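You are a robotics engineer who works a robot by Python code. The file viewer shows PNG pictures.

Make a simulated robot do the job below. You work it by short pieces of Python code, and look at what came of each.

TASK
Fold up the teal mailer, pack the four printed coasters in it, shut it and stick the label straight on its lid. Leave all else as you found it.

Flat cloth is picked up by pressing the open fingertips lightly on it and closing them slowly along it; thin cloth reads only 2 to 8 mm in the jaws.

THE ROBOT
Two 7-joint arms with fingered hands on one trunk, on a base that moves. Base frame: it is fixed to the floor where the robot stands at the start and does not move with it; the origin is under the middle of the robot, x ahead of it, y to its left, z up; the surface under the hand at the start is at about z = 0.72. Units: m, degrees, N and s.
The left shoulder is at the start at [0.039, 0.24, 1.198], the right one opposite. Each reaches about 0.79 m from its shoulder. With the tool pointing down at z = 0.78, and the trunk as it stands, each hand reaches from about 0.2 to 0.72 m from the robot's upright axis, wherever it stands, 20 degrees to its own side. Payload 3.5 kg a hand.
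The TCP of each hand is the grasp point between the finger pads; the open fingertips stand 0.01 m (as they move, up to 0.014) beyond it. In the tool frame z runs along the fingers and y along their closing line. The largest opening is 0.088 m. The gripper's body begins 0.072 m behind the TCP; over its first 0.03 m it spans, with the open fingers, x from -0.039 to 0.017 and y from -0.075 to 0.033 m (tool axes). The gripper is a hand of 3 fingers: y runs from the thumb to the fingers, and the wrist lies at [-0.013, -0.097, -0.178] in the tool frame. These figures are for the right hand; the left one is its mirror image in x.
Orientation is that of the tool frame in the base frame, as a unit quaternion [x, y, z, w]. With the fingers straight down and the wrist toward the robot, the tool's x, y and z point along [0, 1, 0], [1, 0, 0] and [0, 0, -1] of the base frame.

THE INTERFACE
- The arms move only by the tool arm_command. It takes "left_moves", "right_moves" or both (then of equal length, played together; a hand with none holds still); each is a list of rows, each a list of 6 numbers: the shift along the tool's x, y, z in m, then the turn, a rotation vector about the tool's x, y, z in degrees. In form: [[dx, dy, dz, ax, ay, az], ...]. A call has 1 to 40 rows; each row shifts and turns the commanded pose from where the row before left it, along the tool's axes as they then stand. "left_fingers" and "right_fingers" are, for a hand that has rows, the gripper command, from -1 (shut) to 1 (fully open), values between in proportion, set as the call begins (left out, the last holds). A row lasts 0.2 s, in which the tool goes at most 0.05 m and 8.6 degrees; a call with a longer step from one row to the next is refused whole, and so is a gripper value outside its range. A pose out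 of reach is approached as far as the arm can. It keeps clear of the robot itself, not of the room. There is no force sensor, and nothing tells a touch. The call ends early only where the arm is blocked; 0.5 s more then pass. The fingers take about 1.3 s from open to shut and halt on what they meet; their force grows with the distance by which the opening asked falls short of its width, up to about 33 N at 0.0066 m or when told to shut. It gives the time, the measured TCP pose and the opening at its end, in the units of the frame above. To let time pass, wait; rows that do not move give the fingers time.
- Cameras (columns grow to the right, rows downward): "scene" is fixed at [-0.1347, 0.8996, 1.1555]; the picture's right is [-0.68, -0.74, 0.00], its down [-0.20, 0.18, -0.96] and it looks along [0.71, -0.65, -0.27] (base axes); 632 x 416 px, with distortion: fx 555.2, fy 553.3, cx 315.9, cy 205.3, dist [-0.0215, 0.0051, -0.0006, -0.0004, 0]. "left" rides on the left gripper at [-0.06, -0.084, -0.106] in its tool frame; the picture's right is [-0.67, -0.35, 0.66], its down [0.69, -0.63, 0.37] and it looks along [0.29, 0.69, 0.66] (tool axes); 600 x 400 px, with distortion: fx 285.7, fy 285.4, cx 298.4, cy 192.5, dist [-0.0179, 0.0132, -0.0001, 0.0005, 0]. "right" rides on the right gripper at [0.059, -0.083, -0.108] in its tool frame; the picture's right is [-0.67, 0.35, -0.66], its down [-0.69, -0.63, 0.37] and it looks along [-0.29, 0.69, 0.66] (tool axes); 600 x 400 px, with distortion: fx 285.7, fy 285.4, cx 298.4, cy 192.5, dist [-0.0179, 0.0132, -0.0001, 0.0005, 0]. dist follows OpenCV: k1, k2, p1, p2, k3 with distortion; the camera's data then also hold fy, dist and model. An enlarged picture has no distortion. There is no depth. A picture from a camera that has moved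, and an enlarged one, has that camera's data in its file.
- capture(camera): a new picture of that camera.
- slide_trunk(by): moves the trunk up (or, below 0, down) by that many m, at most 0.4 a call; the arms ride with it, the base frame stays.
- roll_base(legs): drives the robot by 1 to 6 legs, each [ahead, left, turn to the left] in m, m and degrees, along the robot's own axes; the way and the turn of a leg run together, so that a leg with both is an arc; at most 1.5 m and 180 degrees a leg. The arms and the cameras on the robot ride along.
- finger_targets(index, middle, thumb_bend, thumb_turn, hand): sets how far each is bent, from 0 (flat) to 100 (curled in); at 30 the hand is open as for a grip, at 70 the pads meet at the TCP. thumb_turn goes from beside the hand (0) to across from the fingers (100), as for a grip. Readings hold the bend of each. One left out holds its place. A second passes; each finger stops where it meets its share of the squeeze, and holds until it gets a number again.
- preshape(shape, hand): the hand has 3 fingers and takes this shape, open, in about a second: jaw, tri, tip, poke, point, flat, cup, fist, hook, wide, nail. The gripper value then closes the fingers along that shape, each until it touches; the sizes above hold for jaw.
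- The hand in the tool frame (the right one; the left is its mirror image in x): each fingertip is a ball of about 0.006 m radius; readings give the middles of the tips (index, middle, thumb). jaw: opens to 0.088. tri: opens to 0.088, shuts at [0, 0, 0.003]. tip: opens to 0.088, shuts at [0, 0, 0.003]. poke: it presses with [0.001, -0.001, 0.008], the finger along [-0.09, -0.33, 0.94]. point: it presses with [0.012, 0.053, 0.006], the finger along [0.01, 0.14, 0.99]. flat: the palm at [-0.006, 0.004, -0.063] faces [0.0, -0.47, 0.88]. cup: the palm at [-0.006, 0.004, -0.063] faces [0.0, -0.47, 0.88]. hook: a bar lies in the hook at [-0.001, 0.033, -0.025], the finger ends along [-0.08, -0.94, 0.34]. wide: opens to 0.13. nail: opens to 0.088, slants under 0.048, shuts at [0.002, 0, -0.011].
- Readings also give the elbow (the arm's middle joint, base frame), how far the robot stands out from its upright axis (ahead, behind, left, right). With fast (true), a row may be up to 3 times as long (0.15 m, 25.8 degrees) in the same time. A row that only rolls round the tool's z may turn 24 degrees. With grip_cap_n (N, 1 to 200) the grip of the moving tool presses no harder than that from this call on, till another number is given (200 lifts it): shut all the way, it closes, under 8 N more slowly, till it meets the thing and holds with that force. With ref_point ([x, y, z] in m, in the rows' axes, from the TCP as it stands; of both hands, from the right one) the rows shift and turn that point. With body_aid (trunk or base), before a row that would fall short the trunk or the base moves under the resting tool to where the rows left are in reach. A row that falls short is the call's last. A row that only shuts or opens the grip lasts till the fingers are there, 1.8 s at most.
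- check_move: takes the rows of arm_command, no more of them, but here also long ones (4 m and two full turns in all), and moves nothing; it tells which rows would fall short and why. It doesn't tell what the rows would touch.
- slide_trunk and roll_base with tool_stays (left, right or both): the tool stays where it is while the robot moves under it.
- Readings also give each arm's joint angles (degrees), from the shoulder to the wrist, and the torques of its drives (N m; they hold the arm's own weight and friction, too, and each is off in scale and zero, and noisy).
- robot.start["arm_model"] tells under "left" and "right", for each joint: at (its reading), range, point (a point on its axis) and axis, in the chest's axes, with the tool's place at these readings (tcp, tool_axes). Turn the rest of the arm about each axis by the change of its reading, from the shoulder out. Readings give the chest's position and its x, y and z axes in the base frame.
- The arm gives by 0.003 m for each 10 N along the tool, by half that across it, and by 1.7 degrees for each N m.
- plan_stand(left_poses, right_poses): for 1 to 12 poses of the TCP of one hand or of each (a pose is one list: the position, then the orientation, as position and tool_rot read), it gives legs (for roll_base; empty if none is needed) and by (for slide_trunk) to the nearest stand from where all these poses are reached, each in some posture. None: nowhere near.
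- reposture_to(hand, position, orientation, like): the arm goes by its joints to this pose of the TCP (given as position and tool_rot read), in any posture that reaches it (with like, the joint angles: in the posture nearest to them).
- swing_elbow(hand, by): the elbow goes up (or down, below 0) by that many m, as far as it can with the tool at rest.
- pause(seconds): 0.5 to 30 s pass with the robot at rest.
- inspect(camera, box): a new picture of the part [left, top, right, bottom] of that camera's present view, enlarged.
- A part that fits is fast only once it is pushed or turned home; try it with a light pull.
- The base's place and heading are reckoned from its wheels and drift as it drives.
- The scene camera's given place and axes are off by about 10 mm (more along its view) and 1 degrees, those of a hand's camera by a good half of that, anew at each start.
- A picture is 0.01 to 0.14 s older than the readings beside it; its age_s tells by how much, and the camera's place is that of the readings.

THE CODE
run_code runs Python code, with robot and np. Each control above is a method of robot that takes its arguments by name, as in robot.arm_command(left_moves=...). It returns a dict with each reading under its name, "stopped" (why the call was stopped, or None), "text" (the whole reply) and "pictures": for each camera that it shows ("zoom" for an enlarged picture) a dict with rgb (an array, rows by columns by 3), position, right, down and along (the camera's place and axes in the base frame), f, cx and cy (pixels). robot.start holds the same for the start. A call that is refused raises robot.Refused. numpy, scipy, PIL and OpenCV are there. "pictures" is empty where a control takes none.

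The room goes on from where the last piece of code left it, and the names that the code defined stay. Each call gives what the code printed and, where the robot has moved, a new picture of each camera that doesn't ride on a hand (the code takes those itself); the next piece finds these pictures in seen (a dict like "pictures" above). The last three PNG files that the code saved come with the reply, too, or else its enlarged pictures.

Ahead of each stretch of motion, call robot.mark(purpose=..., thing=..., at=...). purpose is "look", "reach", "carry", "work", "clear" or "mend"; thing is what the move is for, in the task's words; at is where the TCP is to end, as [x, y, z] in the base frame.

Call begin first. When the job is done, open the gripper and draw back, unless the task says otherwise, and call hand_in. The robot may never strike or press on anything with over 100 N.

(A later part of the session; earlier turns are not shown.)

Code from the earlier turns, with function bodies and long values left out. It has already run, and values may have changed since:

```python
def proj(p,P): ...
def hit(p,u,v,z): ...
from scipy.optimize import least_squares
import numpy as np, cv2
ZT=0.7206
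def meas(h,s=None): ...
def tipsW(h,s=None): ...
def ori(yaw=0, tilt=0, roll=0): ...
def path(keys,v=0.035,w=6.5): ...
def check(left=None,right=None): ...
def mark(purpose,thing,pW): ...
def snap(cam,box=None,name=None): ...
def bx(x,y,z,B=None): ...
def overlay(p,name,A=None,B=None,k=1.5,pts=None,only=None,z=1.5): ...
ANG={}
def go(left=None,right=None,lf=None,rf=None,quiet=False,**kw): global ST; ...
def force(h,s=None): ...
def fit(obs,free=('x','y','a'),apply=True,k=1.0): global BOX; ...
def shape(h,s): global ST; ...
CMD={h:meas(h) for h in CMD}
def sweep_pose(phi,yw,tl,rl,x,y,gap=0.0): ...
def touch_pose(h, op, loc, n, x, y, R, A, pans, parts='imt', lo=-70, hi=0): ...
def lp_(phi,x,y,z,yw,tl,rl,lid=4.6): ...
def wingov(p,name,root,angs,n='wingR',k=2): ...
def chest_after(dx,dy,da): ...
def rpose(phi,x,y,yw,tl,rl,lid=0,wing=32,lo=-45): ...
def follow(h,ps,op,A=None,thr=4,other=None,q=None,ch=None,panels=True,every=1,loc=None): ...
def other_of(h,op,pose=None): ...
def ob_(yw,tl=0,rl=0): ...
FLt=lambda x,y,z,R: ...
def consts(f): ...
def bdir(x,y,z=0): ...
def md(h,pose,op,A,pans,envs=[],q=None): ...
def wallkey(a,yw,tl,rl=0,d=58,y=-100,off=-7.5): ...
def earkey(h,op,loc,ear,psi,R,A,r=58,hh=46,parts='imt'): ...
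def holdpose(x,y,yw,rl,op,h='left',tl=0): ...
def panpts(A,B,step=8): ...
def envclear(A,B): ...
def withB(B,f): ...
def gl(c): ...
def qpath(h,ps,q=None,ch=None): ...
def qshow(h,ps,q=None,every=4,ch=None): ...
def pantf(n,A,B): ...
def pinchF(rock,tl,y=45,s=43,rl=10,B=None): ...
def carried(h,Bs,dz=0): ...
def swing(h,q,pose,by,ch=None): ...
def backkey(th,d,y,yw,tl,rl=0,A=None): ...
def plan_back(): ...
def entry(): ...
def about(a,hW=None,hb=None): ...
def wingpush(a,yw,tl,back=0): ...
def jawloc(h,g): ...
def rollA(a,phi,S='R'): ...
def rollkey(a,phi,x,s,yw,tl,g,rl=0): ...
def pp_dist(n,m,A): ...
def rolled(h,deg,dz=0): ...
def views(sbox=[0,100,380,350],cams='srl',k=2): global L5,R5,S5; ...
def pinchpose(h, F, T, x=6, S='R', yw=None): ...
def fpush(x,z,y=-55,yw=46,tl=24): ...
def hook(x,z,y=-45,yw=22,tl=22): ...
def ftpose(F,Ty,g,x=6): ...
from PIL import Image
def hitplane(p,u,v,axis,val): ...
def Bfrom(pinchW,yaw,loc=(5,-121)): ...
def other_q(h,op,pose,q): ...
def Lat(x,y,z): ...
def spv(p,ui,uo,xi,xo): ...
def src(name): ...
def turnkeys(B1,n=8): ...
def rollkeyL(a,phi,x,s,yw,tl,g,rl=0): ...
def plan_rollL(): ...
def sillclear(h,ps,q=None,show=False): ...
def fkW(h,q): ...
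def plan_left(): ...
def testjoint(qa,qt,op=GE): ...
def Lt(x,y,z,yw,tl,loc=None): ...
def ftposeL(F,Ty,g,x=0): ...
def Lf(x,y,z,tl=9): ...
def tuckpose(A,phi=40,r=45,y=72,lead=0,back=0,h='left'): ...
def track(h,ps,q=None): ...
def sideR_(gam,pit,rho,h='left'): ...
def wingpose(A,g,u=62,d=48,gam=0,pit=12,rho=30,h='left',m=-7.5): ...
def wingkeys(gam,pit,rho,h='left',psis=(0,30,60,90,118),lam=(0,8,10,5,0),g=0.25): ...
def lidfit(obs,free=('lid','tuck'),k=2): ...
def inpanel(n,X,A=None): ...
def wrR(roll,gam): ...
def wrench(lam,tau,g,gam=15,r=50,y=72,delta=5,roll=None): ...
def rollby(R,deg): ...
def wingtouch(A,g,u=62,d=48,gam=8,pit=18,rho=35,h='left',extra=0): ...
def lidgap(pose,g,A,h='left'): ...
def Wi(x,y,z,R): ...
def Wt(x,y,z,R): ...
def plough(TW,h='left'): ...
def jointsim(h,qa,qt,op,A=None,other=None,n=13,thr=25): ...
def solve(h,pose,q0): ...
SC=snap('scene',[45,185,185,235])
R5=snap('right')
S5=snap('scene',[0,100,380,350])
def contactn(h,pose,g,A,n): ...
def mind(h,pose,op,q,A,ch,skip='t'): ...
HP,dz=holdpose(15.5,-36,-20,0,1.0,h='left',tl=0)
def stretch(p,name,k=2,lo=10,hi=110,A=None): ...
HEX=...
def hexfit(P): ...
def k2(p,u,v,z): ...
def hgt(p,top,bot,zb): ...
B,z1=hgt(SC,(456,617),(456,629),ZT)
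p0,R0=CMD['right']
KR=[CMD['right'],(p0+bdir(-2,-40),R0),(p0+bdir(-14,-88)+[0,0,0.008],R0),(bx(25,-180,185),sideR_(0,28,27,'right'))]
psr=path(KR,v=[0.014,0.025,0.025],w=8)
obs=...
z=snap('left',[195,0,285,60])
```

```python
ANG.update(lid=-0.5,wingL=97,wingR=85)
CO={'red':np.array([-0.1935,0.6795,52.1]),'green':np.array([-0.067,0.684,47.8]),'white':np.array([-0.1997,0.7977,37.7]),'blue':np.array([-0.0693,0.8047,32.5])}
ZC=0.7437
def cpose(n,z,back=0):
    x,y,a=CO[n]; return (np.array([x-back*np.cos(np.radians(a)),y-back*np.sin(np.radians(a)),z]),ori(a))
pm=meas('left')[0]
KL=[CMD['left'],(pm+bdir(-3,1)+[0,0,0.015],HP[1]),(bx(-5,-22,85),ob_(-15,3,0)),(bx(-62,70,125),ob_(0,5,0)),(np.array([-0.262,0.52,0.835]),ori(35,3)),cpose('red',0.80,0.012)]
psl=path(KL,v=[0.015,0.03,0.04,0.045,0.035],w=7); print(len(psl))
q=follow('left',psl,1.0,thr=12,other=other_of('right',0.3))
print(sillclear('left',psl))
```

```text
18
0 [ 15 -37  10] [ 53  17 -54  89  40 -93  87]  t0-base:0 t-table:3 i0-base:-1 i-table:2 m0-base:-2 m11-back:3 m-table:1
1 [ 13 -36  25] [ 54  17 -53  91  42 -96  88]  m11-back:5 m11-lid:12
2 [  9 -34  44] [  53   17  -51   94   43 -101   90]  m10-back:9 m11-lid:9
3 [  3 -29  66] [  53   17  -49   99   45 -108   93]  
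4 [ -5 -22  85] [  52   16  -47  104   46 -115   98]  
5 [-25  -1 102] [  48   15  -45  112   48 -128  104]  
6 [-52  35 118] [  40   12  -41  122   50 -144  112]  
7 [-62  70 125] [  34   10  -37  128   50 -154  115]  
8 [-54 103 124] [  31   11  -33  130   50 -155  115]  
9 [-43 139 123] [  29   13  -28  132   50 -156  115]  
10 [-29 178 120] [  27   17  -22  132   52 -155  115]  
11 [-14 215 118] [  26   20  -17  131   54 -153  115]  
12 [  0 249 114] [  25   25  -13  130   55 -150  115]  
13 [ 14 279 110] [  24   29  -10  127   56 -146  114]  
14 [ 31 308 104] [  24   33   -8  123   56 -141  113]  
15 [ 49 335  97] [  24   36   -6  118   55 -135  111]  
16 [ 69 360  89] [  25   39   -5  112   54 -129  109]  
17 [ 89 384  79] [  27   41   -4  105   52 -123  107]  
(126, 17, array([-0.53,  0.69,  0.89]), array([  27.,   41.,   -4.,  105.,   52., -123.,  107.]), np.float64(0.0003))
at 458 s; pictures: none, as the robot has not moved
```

```python
def transit(n,z=0.80,back=0.012,tl=18):
    a=CO[n][2]
    return [(bx(-55,70,118),ob_(-8,tl,0)),(np.array([-0.25,0.52,0.828]),ori(0.55*a,tl)),cpose(n,z,back)]
KL=[CMD['left'],(pm+bdir(-3,1)+[0,0,0.015],HP[1]),(bx(-5,-20,85),ob_(-17,6,0))]+transit('red')
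psl=path(KL,v=[0.015,0.03,0.04,0.045,0.035],w=7); print(len(psl))
q=follow('left',psl,1.0,thr=12,other=other_of('right',0.3),every=2)
r=check(left=psl)
for n in CO:
    o=qpath('left',path([psl[-1],cpose(n,0.80),cpose(n,0.742)]),q=q); print(n,np.round(o[-1][0]),round(o[-1][1],4),np.round(o[-1][2][3],2))
```

```text
18
0 [ 15 -37  10] [ 53  17 -54  89  40 -93  87]  t0-base:0 t-table:3 i0-base:-1 i-table:2 m0-base:-2 m11-back:3 m-table:1
2 [  9 -34  45] [  53   17  -51   95   43 -101   89]  m9-back:9 m10-lid:9
4 [ -5 -20  85] [  51   18  -49  106   42 -112   96]  
6 [-47  35 113] [  41   22  -50  125   34 -125  105]  
8 [-47 102 117] [  34   29  -47  134   31 -129  109]  m4-wingL:10
10 [-19 176 113] [  28   36  -39  135   32 -128  112]  
12 [ 11 246 107] [  24   42  -30  132   34 -126  114]  
14 [ 41 306  99] [  23   45  -21  125   41 -123  115]  
16 [ 72 359  87] [  25   46  -12  113   51 -122  113]  
17 [ 89 384  79] [  27   46   -9  105   56 -121  112]  
every row is in reach
left fingertips at the last pose, as now bent (base frame): [[1.278, 0.373, 0.798], [1.286, 0.384, 0.797], [1.196, 0.427, 0.8]]
red [  26.   46.  -14.   97.   46. -106.  107.] 0.0 [-0.53  0.7   0.9 ]
green [ 50.  40. -24.  59.  41. -84.  88.] 0.0 [-0.43  0.65  0.94]
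white [ 18.  57.  -5.  85.  51. -75.  70.] 0.0 [-0.57  0.75  0.94]
blue [ 52.  48. -18.  39.  51. -57.  42.] 0.0001 [-0.43  0.68  0.97]
at 460 s; pictures: scene
```

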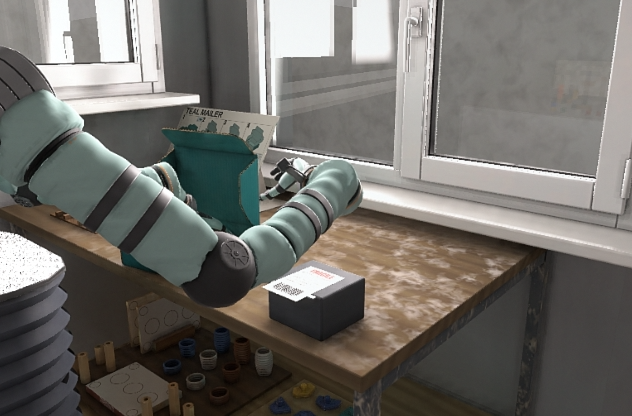

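```python
def transit(n,z=0.80,back=0.012,tl=18):
    a=CO[n][2]
    return [(bx(-68,70,120),ob_(-8,tl,0)),(np.array([-0.262,0.52,0.83]),ori(0.55*a,tl)),cpose(n,z,back)]
KL=[CMD['left'],(pm+bdir(-3,1)+[0,0,0.015],HP[1]),(bx(-7,-20,88),ob_(-17,6,0))]+transit('red')
psl=path(KL,v=[0.015,0.03,0.04,0.045,0.035],w=7)
q=follow('left',psl[4:],1.0,thr=15,every=3)
mark('reach','red printed coaster',cpose('red',0.741)[0])
go(left=psl)
shape('left','wide')
def hexpts(n,z=None,R=0.0485):
    x,y,a=CO[n]; t=np.radians(a+30+60*np.arange(7)); return np.c_[x+R*np.cos(t),y+R*np.sin(t),np.full(7,ZC if z is None else z)]
def hexover(p,name,k=2,names=None,Z=None):
    im=cv2.resize(p['rgb'],None,fx=k,fy=k,interpolation=cv2.INTER_CUBIC)
    for n in (names or CO):
        uv=(proj(p,hexpts(n,Z))+0.5)*k-0.5
        for a,b in zip(uv,uv[1:]):
            if np.abs(np.r_[a,b]).max()<4000: cv2.line(im,tuple(np.round(a*8).astype(int)),tuple(np.round(b*8).astype(int)),(255,0,255),1,cv2.LINE_AA,3)
    for t in tipsW('left'):
        uv=(proj(p,t)+0.5)*k-0.5
        if np.abs(uv).max()<4000: cv2.circle(im,tuple(np.round(uv).astype(int)),int(k*0.006*p['f']/np.linalg.norm(t-p['position'])),(255,255,0),1,cv2.LINE_AA)
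    Image.fromarray(im).save(name)
L5=snap('left'); hexover(L5,'o1.png'); Image.fromarray(cv2.resize(L5['rgb'],None,fx=2,fy=2,interpolation=cv2.INTER_CUBIC)).save('o2.png')
S5=snap('scene',[20,160,185,240]); hexover(S5,'o3.png')
pm_,Rm_=meas('left'); print(np.round(Rm_.inv().apply(tipsW('left')-pm_)*1000,1))
```

```text
0 [ -7 -20  88] [  51   18  -48  106   42 -113   96]  
3 [-68  70 120] [  35   24  -51  134   30 -131  108]  
6 [-32 177 115] [  26   35  -39  137   31 -130  112]  
9 [ 15 279 106] [  21   43  -25  132   37 -126  115]  
12 [ 69 360  87] [  24   46  -11  114   51 -122  113]  
13 [ 89 384  79] [  27   46   -9  105   56 -122  111]  
left W [-0.2004  0.6713  0.7993] err mm [ 0.5  1.2 -0.7] rot [-0.4  0.1  0.2] gap 0.0817 bend [31.0, 30.0, 33.0, 97.0] q [  26   45   -8  107   56 -123  111] elbow [-0.53  0.7   0.9 ]
right W [-0.149   0.1054  0.906 ] err mm [4.6 0.8 0.4] rot [0.1 0.  0.1] gap 0.0559 bend [44.0, 44.0, 45.0, 99.0] q [ 38  39 -10  81 133 -69   1] elbow [-0.48 -0.13  0.9 ]
left wide None [[-0.0046, 0.0703, -0.01], [0.0087, 0.0703, -0.0102], [-0.0006, -0.0703, -0.0121]] [14.0, 16.0, 0.0, 100.0] 0.127
[[ -4.6  70.3 -10. ]
 [  8.7  70.3 -10.2]
 [ -0.6 -70.3 -12.1]]
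at 465 s; pictures: scene, o1.png, o2.png, o3.png
```

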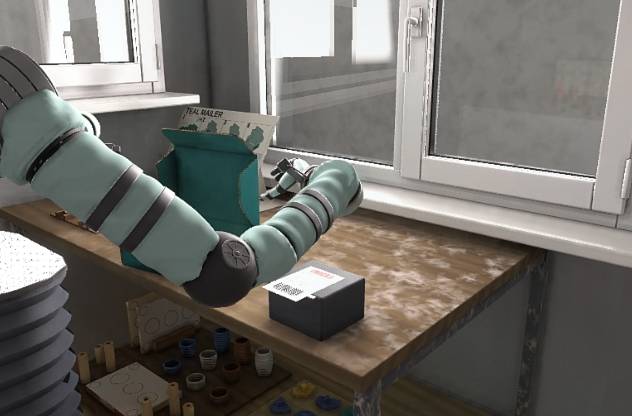

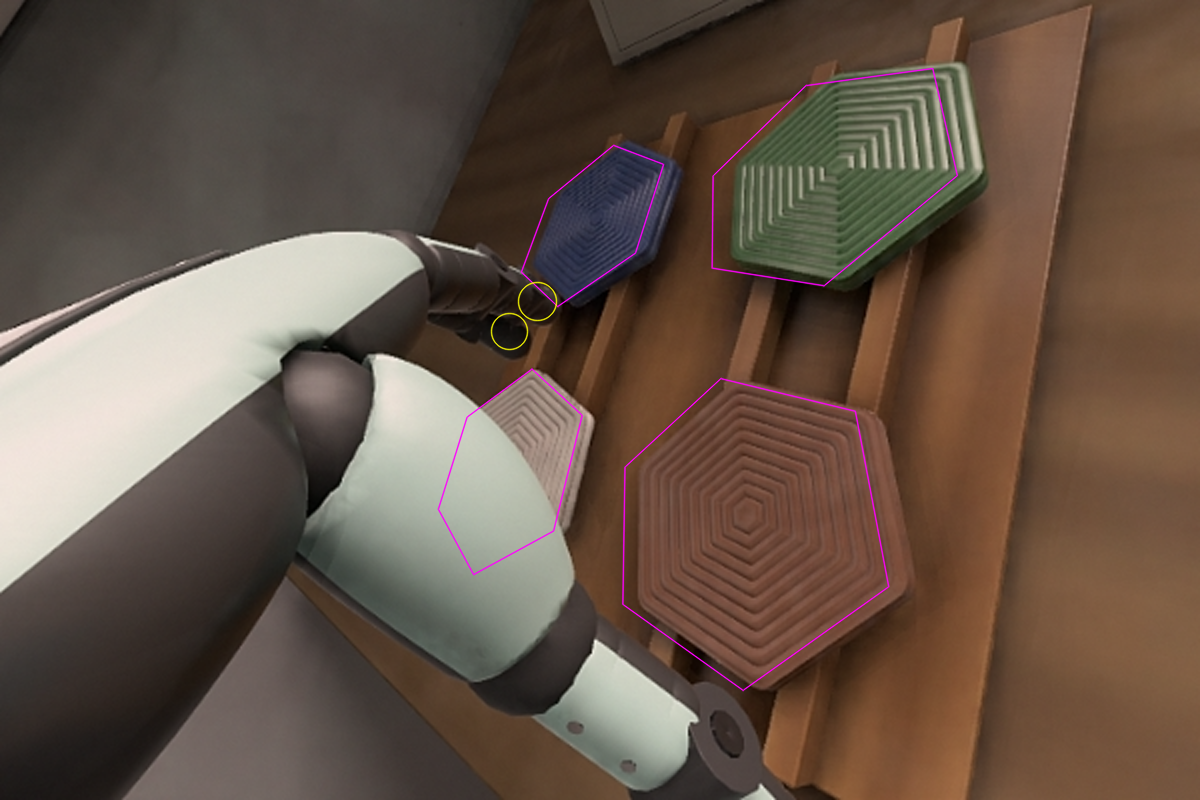

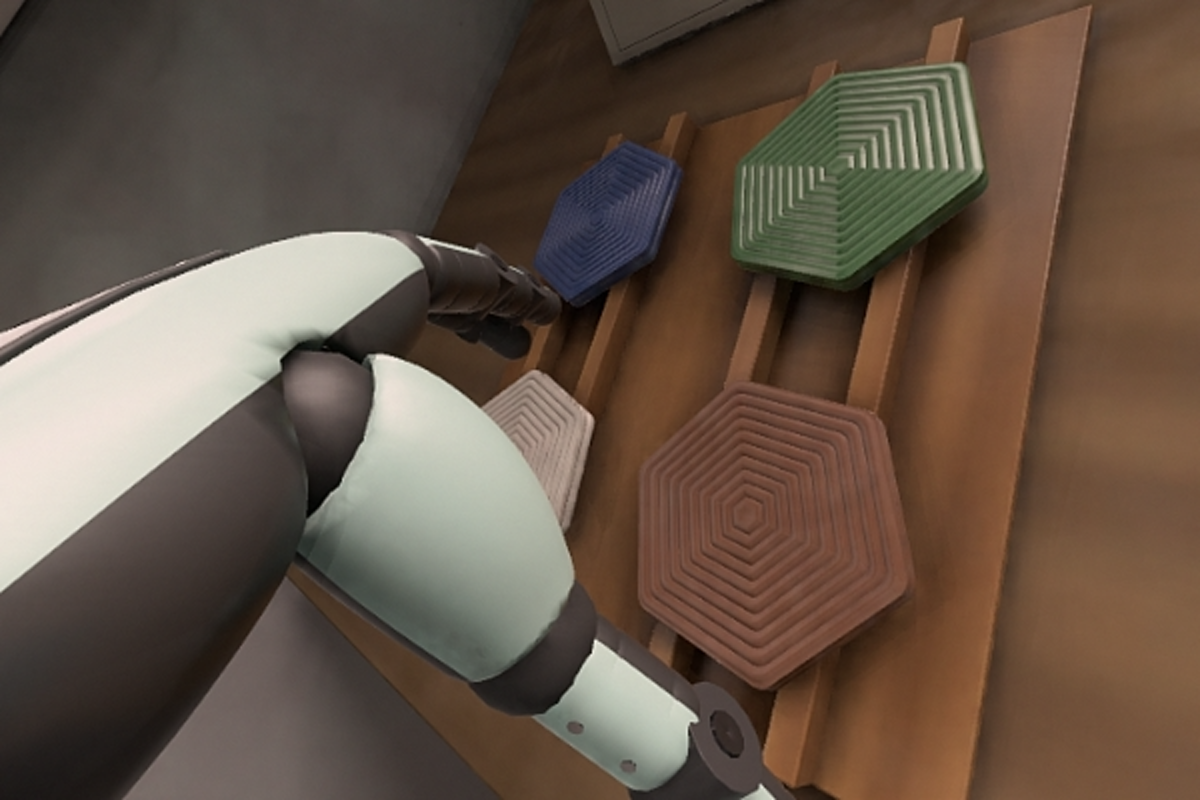

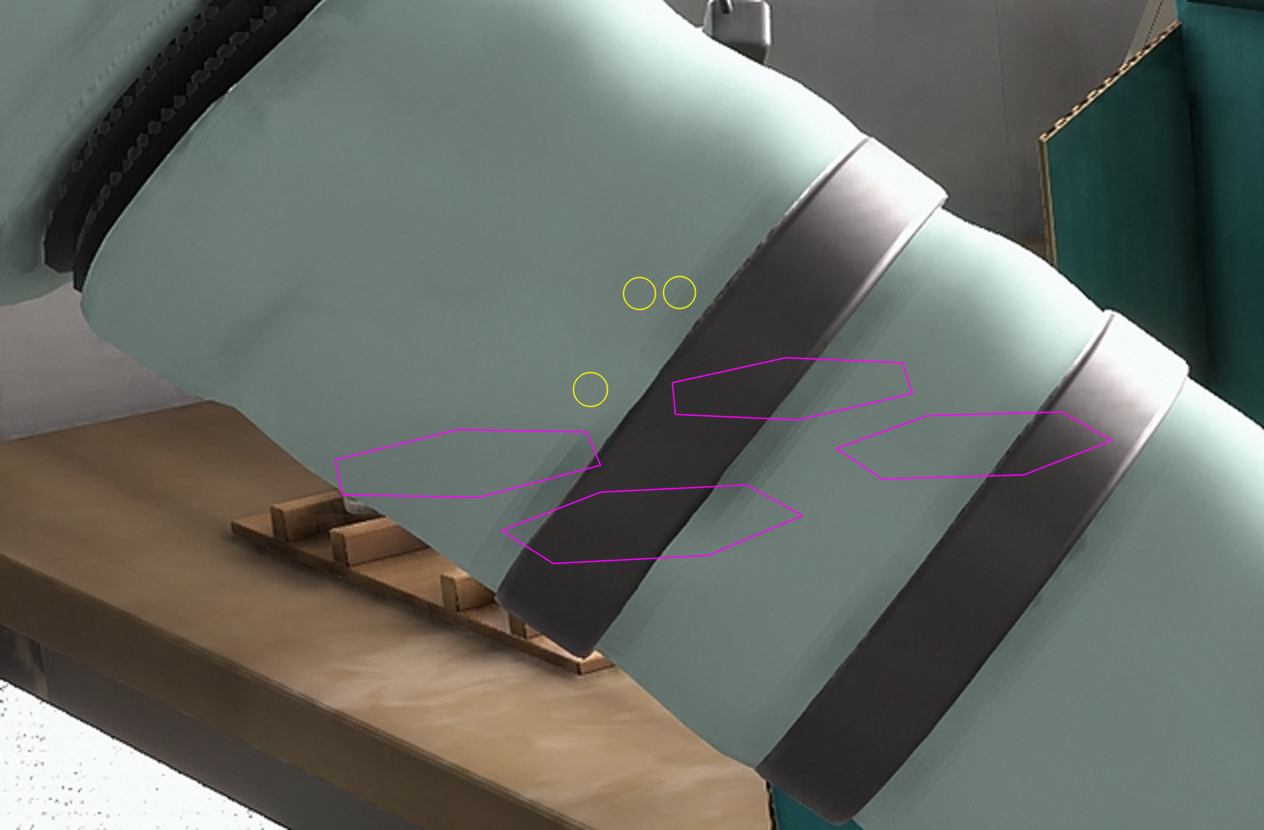

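```python
HL={'red':[(735,383),(872,410),(908,585),(760,688),(641,598),(641,465)],'green':[(838,73),(965,63),(985,172),(842,282),(733,258),(739,163)],
    'blue':[(627,142),(679,163),(654,250),(570,299),(534,265),(558,195)],'white':[(535,371),(589,414),(560,528)]}
for z in (0.7437,0.746,0.748):
    for n,uv in HL.items():
        x,e=hexfit([k2(L5,u,v,z) for u,v in uv]); xs,_=hexfit([k2(SC,u,v,z) for u,v in HEX[n]])
        print(z,n,np.round(x[:2],4),'flat %.1f'%(x[2]*1732),'normal %.1f'%((x[3]+30)%60),'err %.1f'%e,' scene-left mm',np.round((xs[:2]-x[:2])*1000,1))
print('plate edge left cam',[np.round(k2(L5,u,v,0.724),4) for u,v in [(1089,8),(1029,370),(967,798)]])
print('plate edge scene',[np.round(k2(SC,u,v,0.724),4) for u,v in [(456,617),(820,522),(1180,428)]])
print('rail1 outer top, left cam',[np.round(k2(L5,u,v,0.7353),4) for u,v in [(962,19),(879,400),(797,785)]])
Z1=snap('left',[400,20,520,170]); Image.fromarray(Z1['rgb']).resize((1200,800),Image.BICUBIC).save('o1.png')
Z2=snap('left',[330,250,480,400]); Image.fromarray(Z2['rgb']).resize((1200,800),Image.BICUBIC).save('o2.png'); print(Z1['rgb'].shape,Z2['rgb'].shape)
```

```text
0.7437 red [-0.1919  0.6739] flat 80.8 normal 51.8 err 1.4  scene-left mm [-1.6  5.6]
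0.7437 green [-0.0659  0.6746] flat 81.6 normal 44.5 err 0.8  scene-left mm [-1.1  9.5]
0.7437 blue [-0.0685  0.795 ] flat 82.6 normal 31.2 err 2.7  scene-left mm [-0.8  9.7]
0.7437 white [-0.1992  0.7933] flat 82.2 normal 38.8 err 0.9  scene-left mm [-0.6  4.5]
0.746 red [-0.1921  0.6726] flat 79.6 normal 51.8 err 1.3  scene-left mm [-5.1 -0.4]
0.746 green [-0.0679  0.6733] flat 80.4 normal 44.5 err 0.8  scene-left mm [-3.5  3.6]
0.746 blue [-0.0705  0.792 ] flat 81.4 normal 31.2 err 2.6  scene-left mm [-3.2  4.8]
0.746 white [-0.1993  0.7903] flat 81.0 normal 38.8 err 0.9  scene-left mm [-4.1 -0.5]
0.748 red [-0.1923  0.6715] flat 78.6 normal 51.8 err 1.3  scene-left mm [-8.1 -5.6]
0.748 green [-0.0697  0.6722] flat 79.4 normal 44.5 err 0.8  scene-left mm [-5.5 -1.6]
0.748 blue [-0.0722  0.7894] flat 80.3 normal 31.2 err 2.6  scene-left mm [-5.3  0.5]
0.748 white [-0.1994  0.7877] flat 80.0 normal 38.8 err 0.9  scene-left mm [-7.2 -4.7]
plate edge left cam [array([-0.0033,  0.6155,  0.724 ]), array([-0.1316,  0.6141,  0.724 ]), array([-0.2404,  0.6117,  0.724 ])]
plate edge scene [array([-0.2557,  0.6152,  0.724 ]), array([-0.1443,  0.6172,  0.724 ]), array([-0.02  ,  0.6196,  0.724 ])]
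rail1 outer top, left cam [array([-0.0026,  0.6489,  0.7353]), array([-0.1483,  0.647 ,  0.7353]), array([-0.2547,  0.6449,  0.7353])]
(396, 600, 3) (396, 600, 3)
at 465 s; pictures: o1.png, o2.png
```

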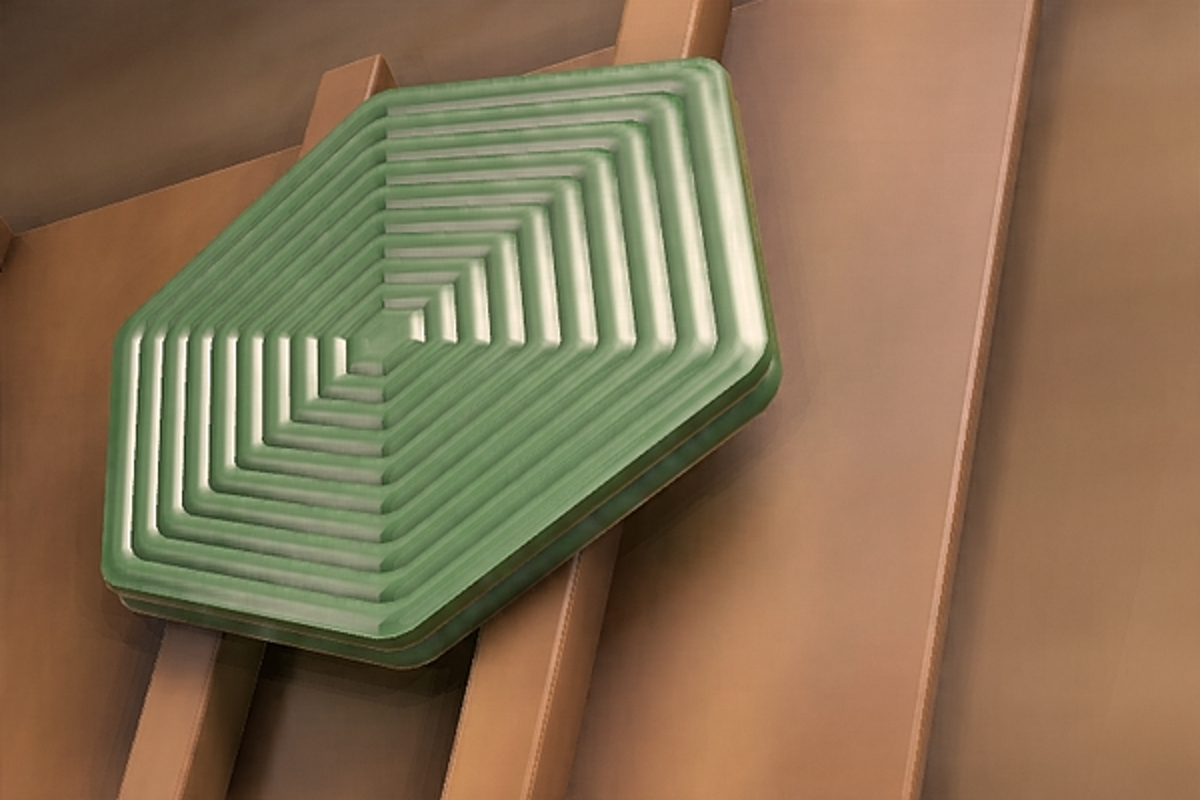

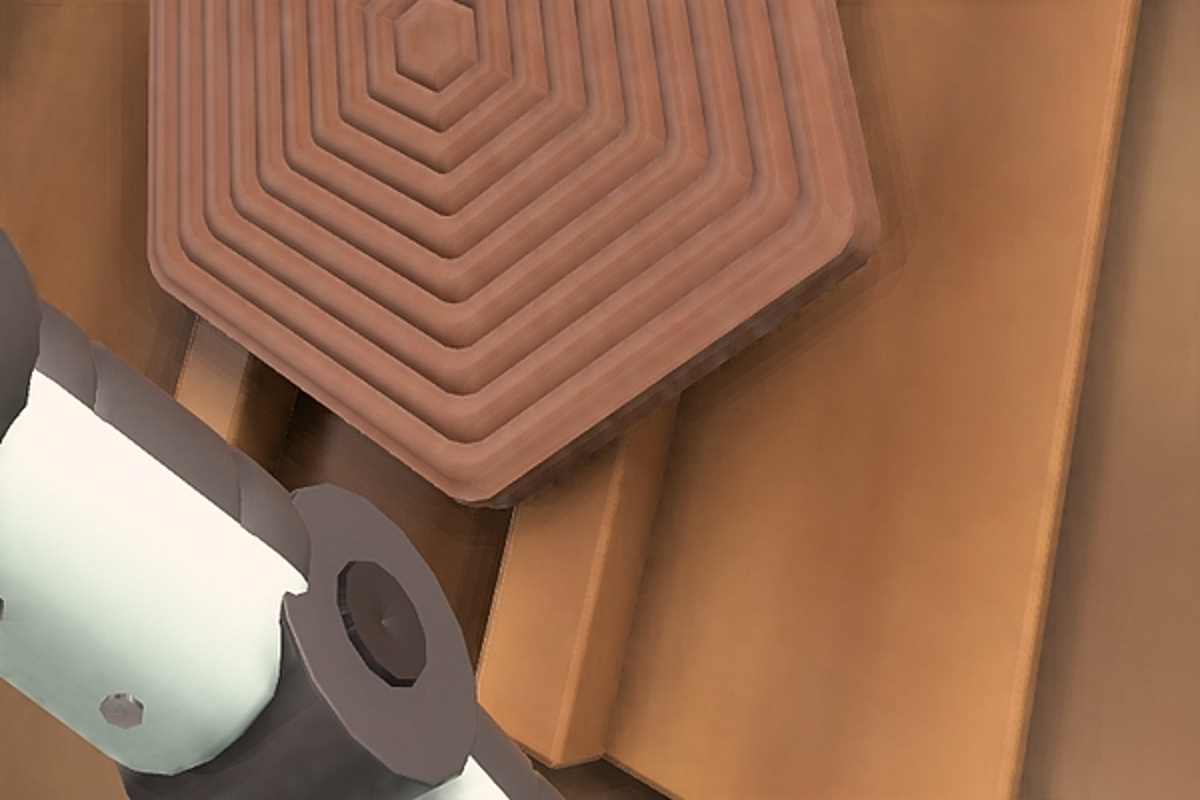

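```python
ZC=0.7445
CO={'red':np.array([-0.192,0.6735,51.8]),'green':np.array([-0.0666,0.6741,44.5]),'white':np.array([-0.1992,0.7923,38.8]),'blue':np.array([-0.0692,0.794,31.2])}
ZG=0.742
ps=path([CMD['left'],cpose('red',0.765,0.001),cpose('red',ZG)],v=[0.014,0.008]); print(len(ps))
mark('reach','red printed coaster',ps[-1][0])
go(left=ps,lf=0.6)
pm_,Rm_=meas('left'); print(np.round(Rm_.inv().apply(tipsW('left')-pm_)*1000,1),np.round(tipsW('left'),4),force('left')[0])
L5=snap('left'); hexover(L5,'o1.png')
```

```text
6
left W [-0.1907  0.6734  0.7425] err mm [ 1.3 -0.1  0.5] rot [-0.3  0.  -0.1] gap 0.1027 bend [25.0, 25.0, 4.0, 99.0] q [  25   44  -13   98   46 -108  107] elbow [-0.53  0.7   0.89]
right W [-0.149   0.1051  0.9059] err mm [4.6 0.5 0.3] rot [0.1 0.  0.1] gap 0.0559 bend [44.0, 44.0, 45.0, 99.0] q [ 38  39 -10  81 133 -69   1] elbow [-0.48 -0.13  0.9 ]
[[ -4.9  57.1  -1.7]
 [  9.1  58.5  -0.8]
 [  0.5 -57.9  -1.9]] [[-0.1515  0.7152  0.744 ]
 [-0.1616  0.7249  0.7431]
 [-0.227   0.6283  0.7446]] [-5.1 -3.4  4.6]
at 467 s; pictures: scene, o1.png
```

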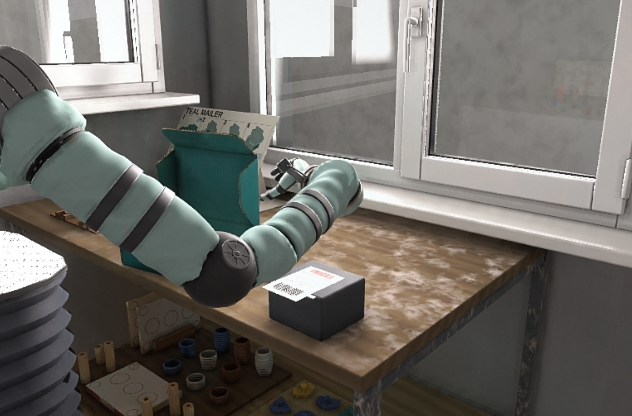

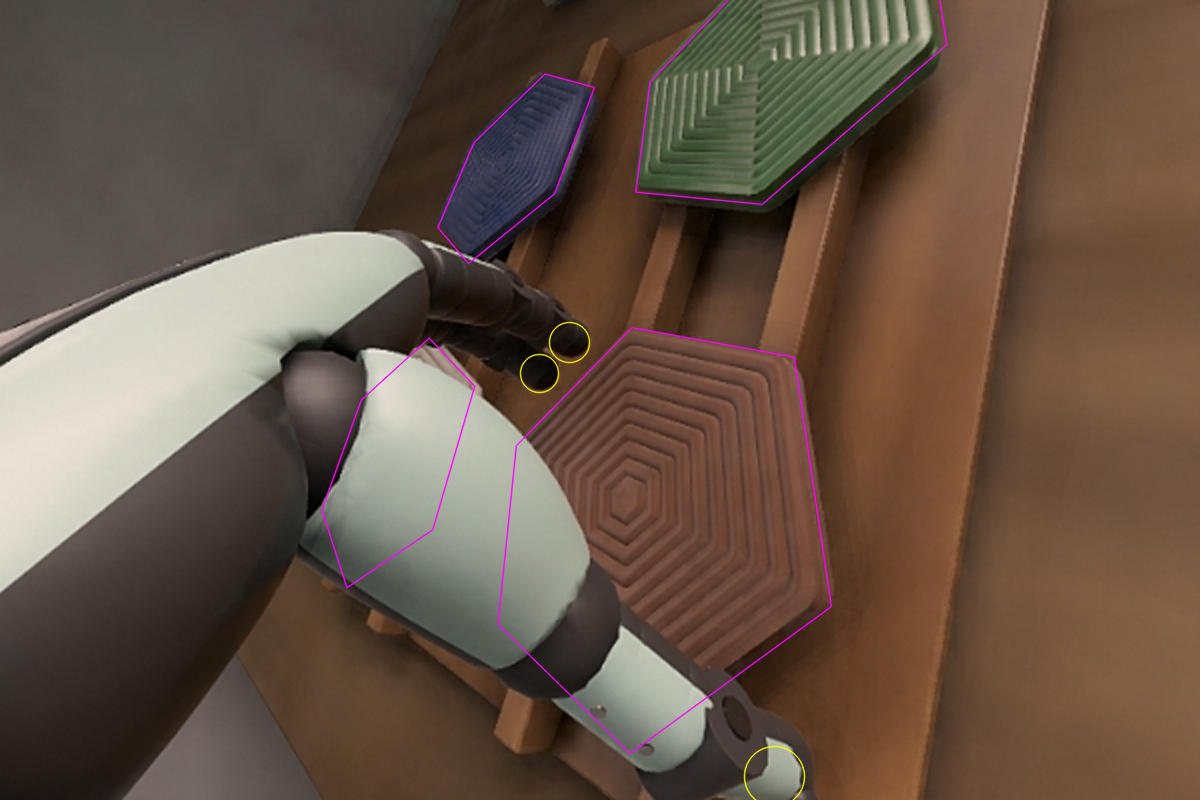

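```python
def tri2(obs):
    A_=np.zeros((3,3)); b_=np.zeros(3)
    for p,u,v in obs:
        d=k2(p,u,v,0.7)-p['position']; d/=np.linalg.norm(d); M=np.eye(3)-np.outer(d,d); A_+=M; b_+=M@p['position']
    return np.linalg.solve(A_,b_)
print(tri2([(Z2,435,42*792/800),(L5,628,500)]),tri2([(Z1,384,340*792/800),(L5,759,70)]))
mark('reach','red printed coaster',CMD['left'][0])
go(left=[CMD['left']],lf=-1,grip_cap_n=10)
pm_,Rm_=meas('left'); print(np.round(Rm_.inv().apply(tipsW('left')-pm_)*1000,1),np.round(tipsW('left'),4),force('left')[0])
L6=snap('left'); hexover(L6,'o1.png')
```

```text
[-0.19227175  0.67063818  0.74903227] [-0.06702117  0.6749926   0.74479421]
left W [-0.191   0.6729  0.7413] err mm [ 1.  -0.6 -0.7] rot [-0.3  0.  -0.1] gap 0.0761 bend [32.0, 37.0, 35.0, 97.0] q [  25   44  -13   98   46 -108  107] elbow [-0.53  0.7   0.89]
right W [-0.149   0.1052  0.9059] err mm [4.6 0.6 0.3] rot [0.1 0.  0.1] gap 0.0559 bend [44.0, 44.0, 45.0, 99.0] q [ 38  39 -10  81 133 -69   1] elbow [-0.48 -0.13  0.9 ]
[[ -5.6  48.2   3.2]
 [  8.8  41.8   2.8]
 [  0.1 -52.9   0.1]] [[-0.1567  0.7072  0.7379]
 [-0.172   0.7112  0.7383]
 [-0.2239  0.6315  0.7414]] [-4.5 -3.3  4.4]
at 468 s; pictures: scene, o1.png
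```

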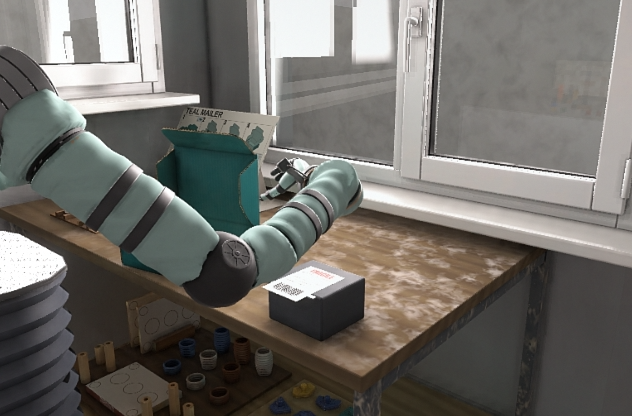

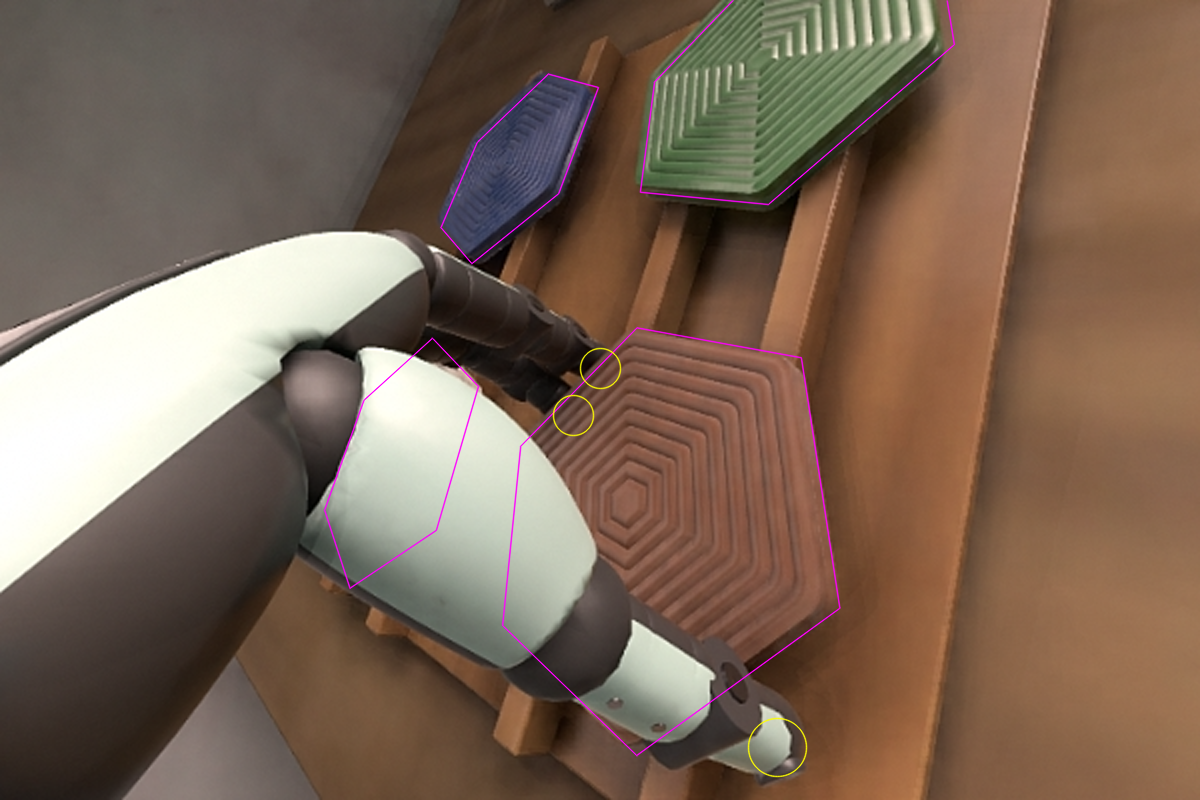

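```python
def carrykeys(n,tl=14):
    a=CO[n][2]
    return [cpose(n,0.762),cpose(n,0.80,0.02),(np.array([-0.265,0.52,0.835]),ori(0.55*a+3,tl)),(bx(-72,70,122),ob_(-3,tl,0)),(bx(-14,6,98),ob_(0,4,0))]
psc=path([CMD['left']]+carrykeys('red'),v=[0.008,0.018,0.04,0.04,0.03],w=6); print(len(psc),[np.round(p[0][2],3) for p in psc[:7]])
mark('carry','red printed coaster',bx(0,0,10))
go(left=psc[:5])
pm_,Rm_=meas('left'); print(np.round(Rm_.inv().apply(tipsW('left')-pm_)*1000,1))
L7=snap('left'); Image.fromarray(cv2.resize(L7['rgb'],None,fx=2,fy=2,interpolation=cv2.INTER_CUBIC)).save('o1.png')
follow('left',psc[5:],1.0,thr=15,every=2)
```

```text
19 [np.float64(0.747), np.float64(0.754), np.float64(0.762), np.float64(0.774), np.float64(0.788), np.float64(0.8), np.float64(0.809)]
left W [-0.1975  0.6657  0.7881] err mm [1.  0.1 0.1] rot [-0.2 -0.1 -0.1] gap 0.0763 bend [35.0, 36.0, 36.0, 98.0] q [  26   45   -9  106   54 -120  111] elbow [-0.53  0.7   0.9 ]
right W [-0.1491  0.1051  0.9059] err mm [4.5 0.5 0.3] rot [0.1 0.  0.1] gap 0.0559 bend [44.0, 44.0, 45.0, 99.0] q [ 38  39 -10  81 133 -69   1] elbow [-0.48 -0.14  0.9 ]
[[ -4.8  43.7   4.4]
 [  9.1  44.2   3.4]
 [ -0.8 -47.7   1.9]]
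0 [ 83 372  79] [  26   44   -9  108   56 -125  113]  
2 [ 54 338  97] [  24   42  -11  119   54 -131  117]  
4 [ 14 280 111] [  23   40  -21  132   45 -135  119]  
6 [-19 215 117] [  25   35  -31  137   42 -139  118]  
8 [-52 135 121] [  30   27  -42  137   39 -142  116]  
10 [-72  70 122] [  35   18  -49  132   38 -144  116]  
12 [-44  25 109] [  41   12  -46  119   42 -141  115]  
13 [-14   6  98] [  46   11  -43  108   45 -136  114]
at 470 s; pictures: scene, o1.png
```

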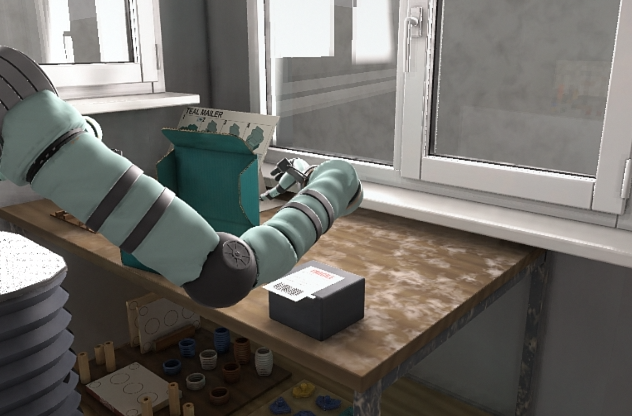

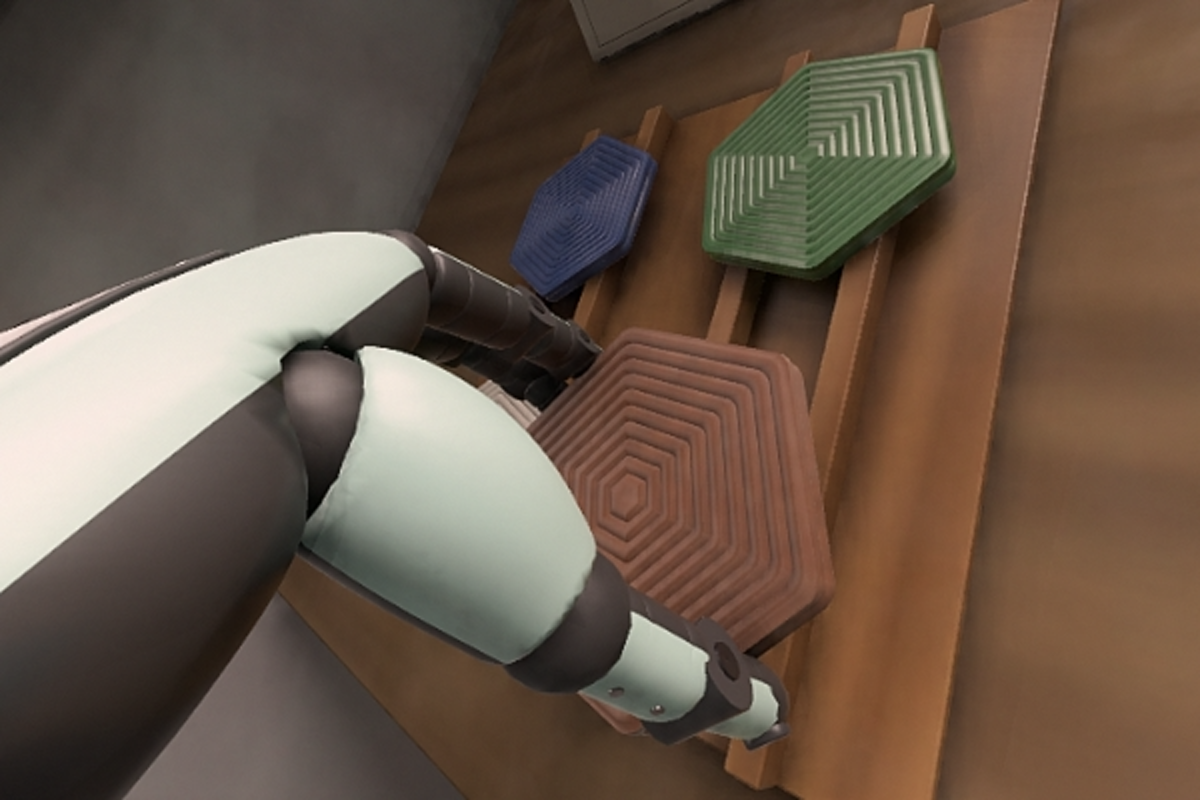

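```python
go(left=psc[5:])
views(cams='rl')
pm_,Rm_=meas('left'); print(np.round(Rm_.inv().apply(tipsW('left')-pm_)*1000,1))
uv=proj(R5,pm_); print(uv)
Z1=snap('right',[int(max(0,uv[0]-90)),int(uv[1]-60),int(max(0,uv[0]-90))+180,int(uv[1]+60)]); overlay(Z1,'o1.png',k=2,pts=tipsW('left'),only=[])
```

```text
left W [-0.2265  0.2783  0.8195] err mm [ 1.7 -1.1  0.9] rot [-0.1  0.   0.2] gap 0.0781 bend [35.0, 36.0, 34.0, 98.0] q [  46   10  -43  108   46 -137  114] elbow [-0.45  0.51  0.86]
right W [-0.1493  0.1051  0.9074] err mm [4.3 0.6 1.8] rot [-0.   0.2  0. ] gap 0.0559 bend [44.0, 44.0, 45.0, 99.0] q [ 38  39 -10  82 133 -69   1] elbow [-0.48 -0.14  0.9 ]
[[ -4.8  43.7   4.4]
 [  8.9  42.3   4.4]
 [  0.6 -48.5   1.4]]
[108.50982689 317.12240058]
at 474 s; pictures: scene, o2.png, o3.png, o1.png
```

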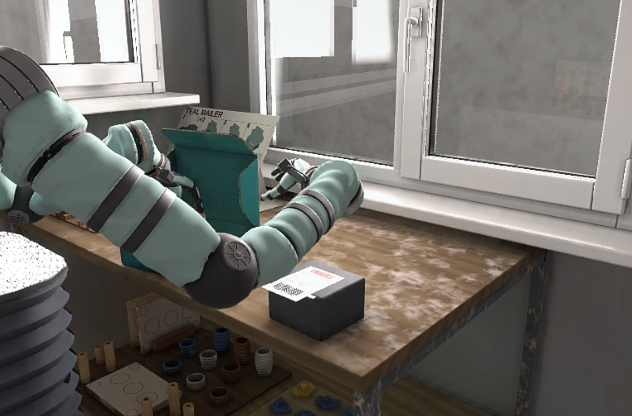

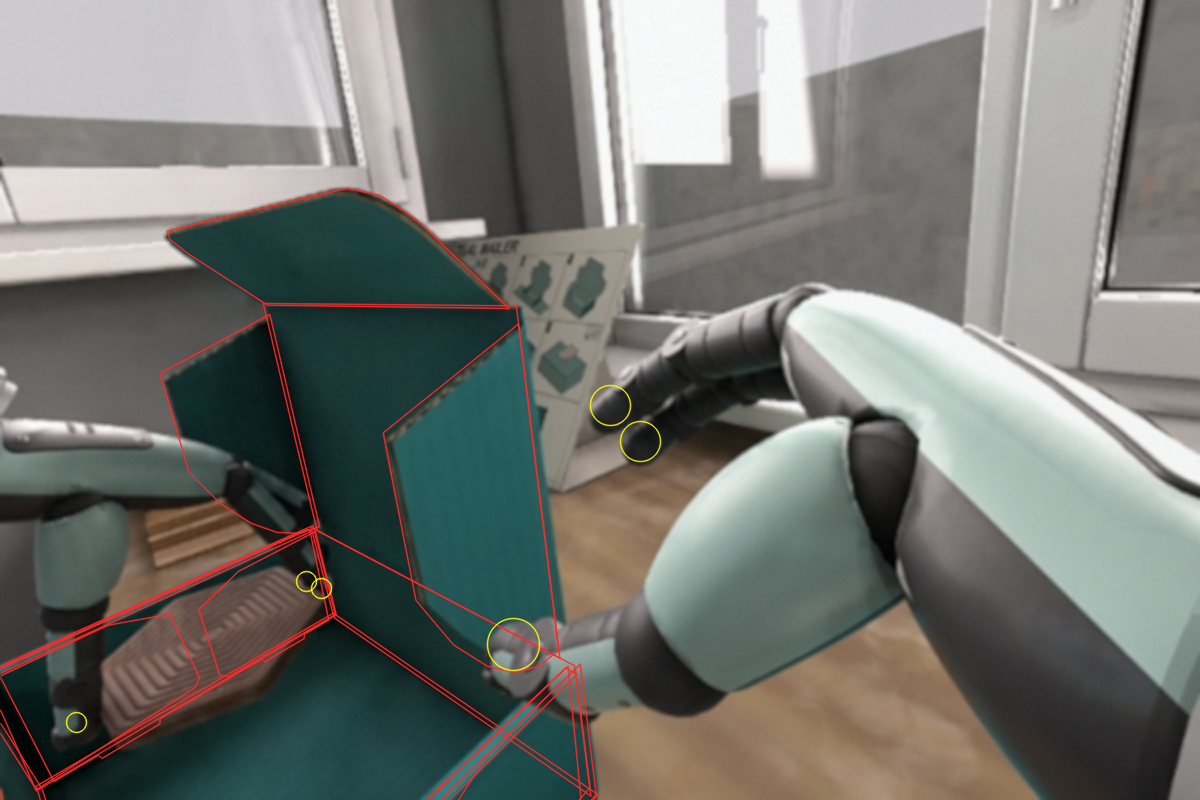

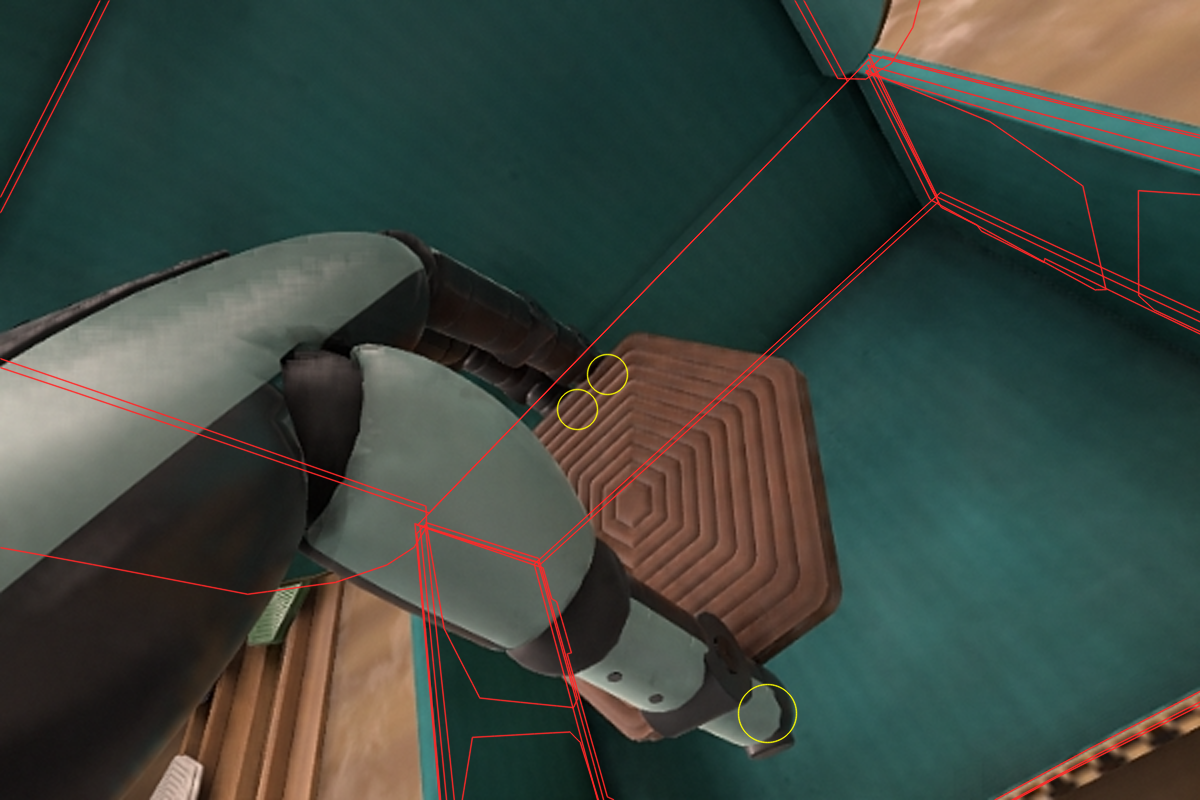

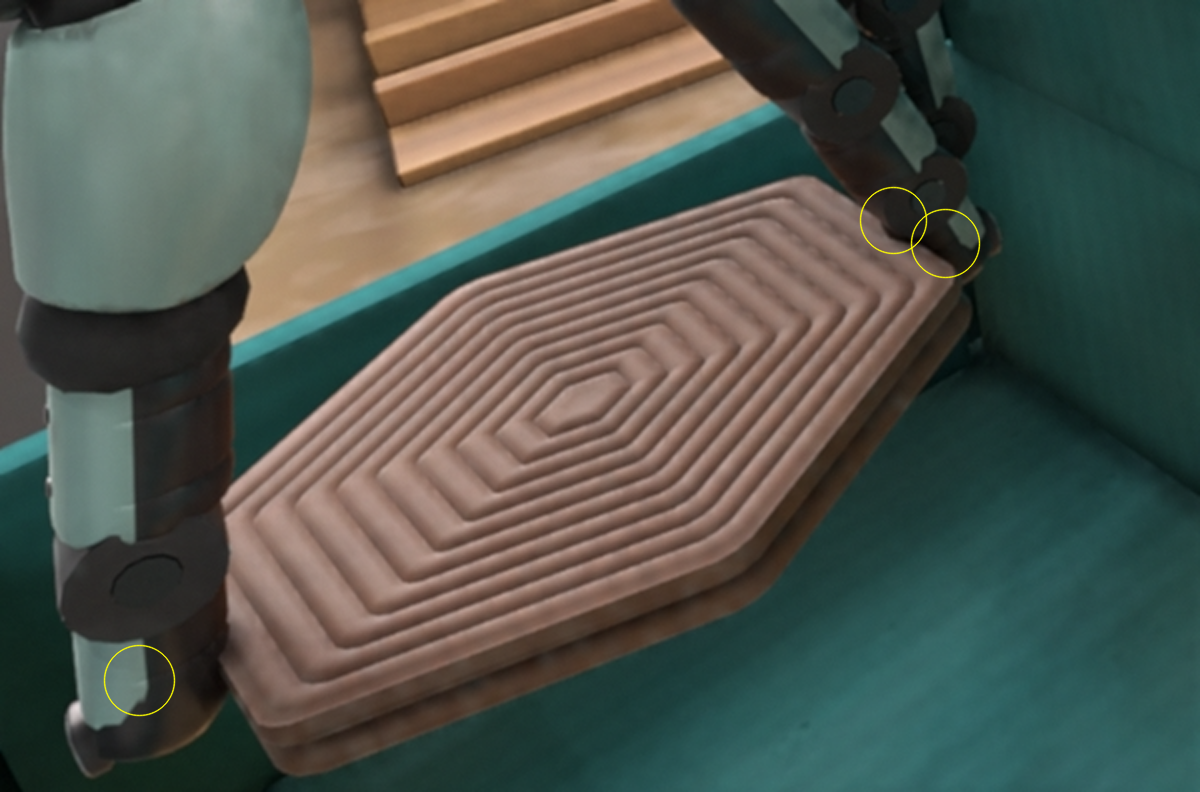

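```python
def loc(P): return np.round(Rm_.inv().apply(P-pm_)*1000,1)
for a,b in [((631,503),(585,402)),((832,600),None),((790,360),(735,555)),((635,335),(955,285)),((830,603),(268,725))]:
    if b: print(a,loc(tri2([(L5,*a),(Z1,*b)])))
```

```text
(631, 503) [3.9 0.1 0.1]
(790, 360) [-44.2   0.2   0.5]
(635, 335) [-20.1  39.3   0. ]
(830, 603) [-19.8 -40.6   2.4]
at 474 s; pictures: none, as the robot has not moved
```

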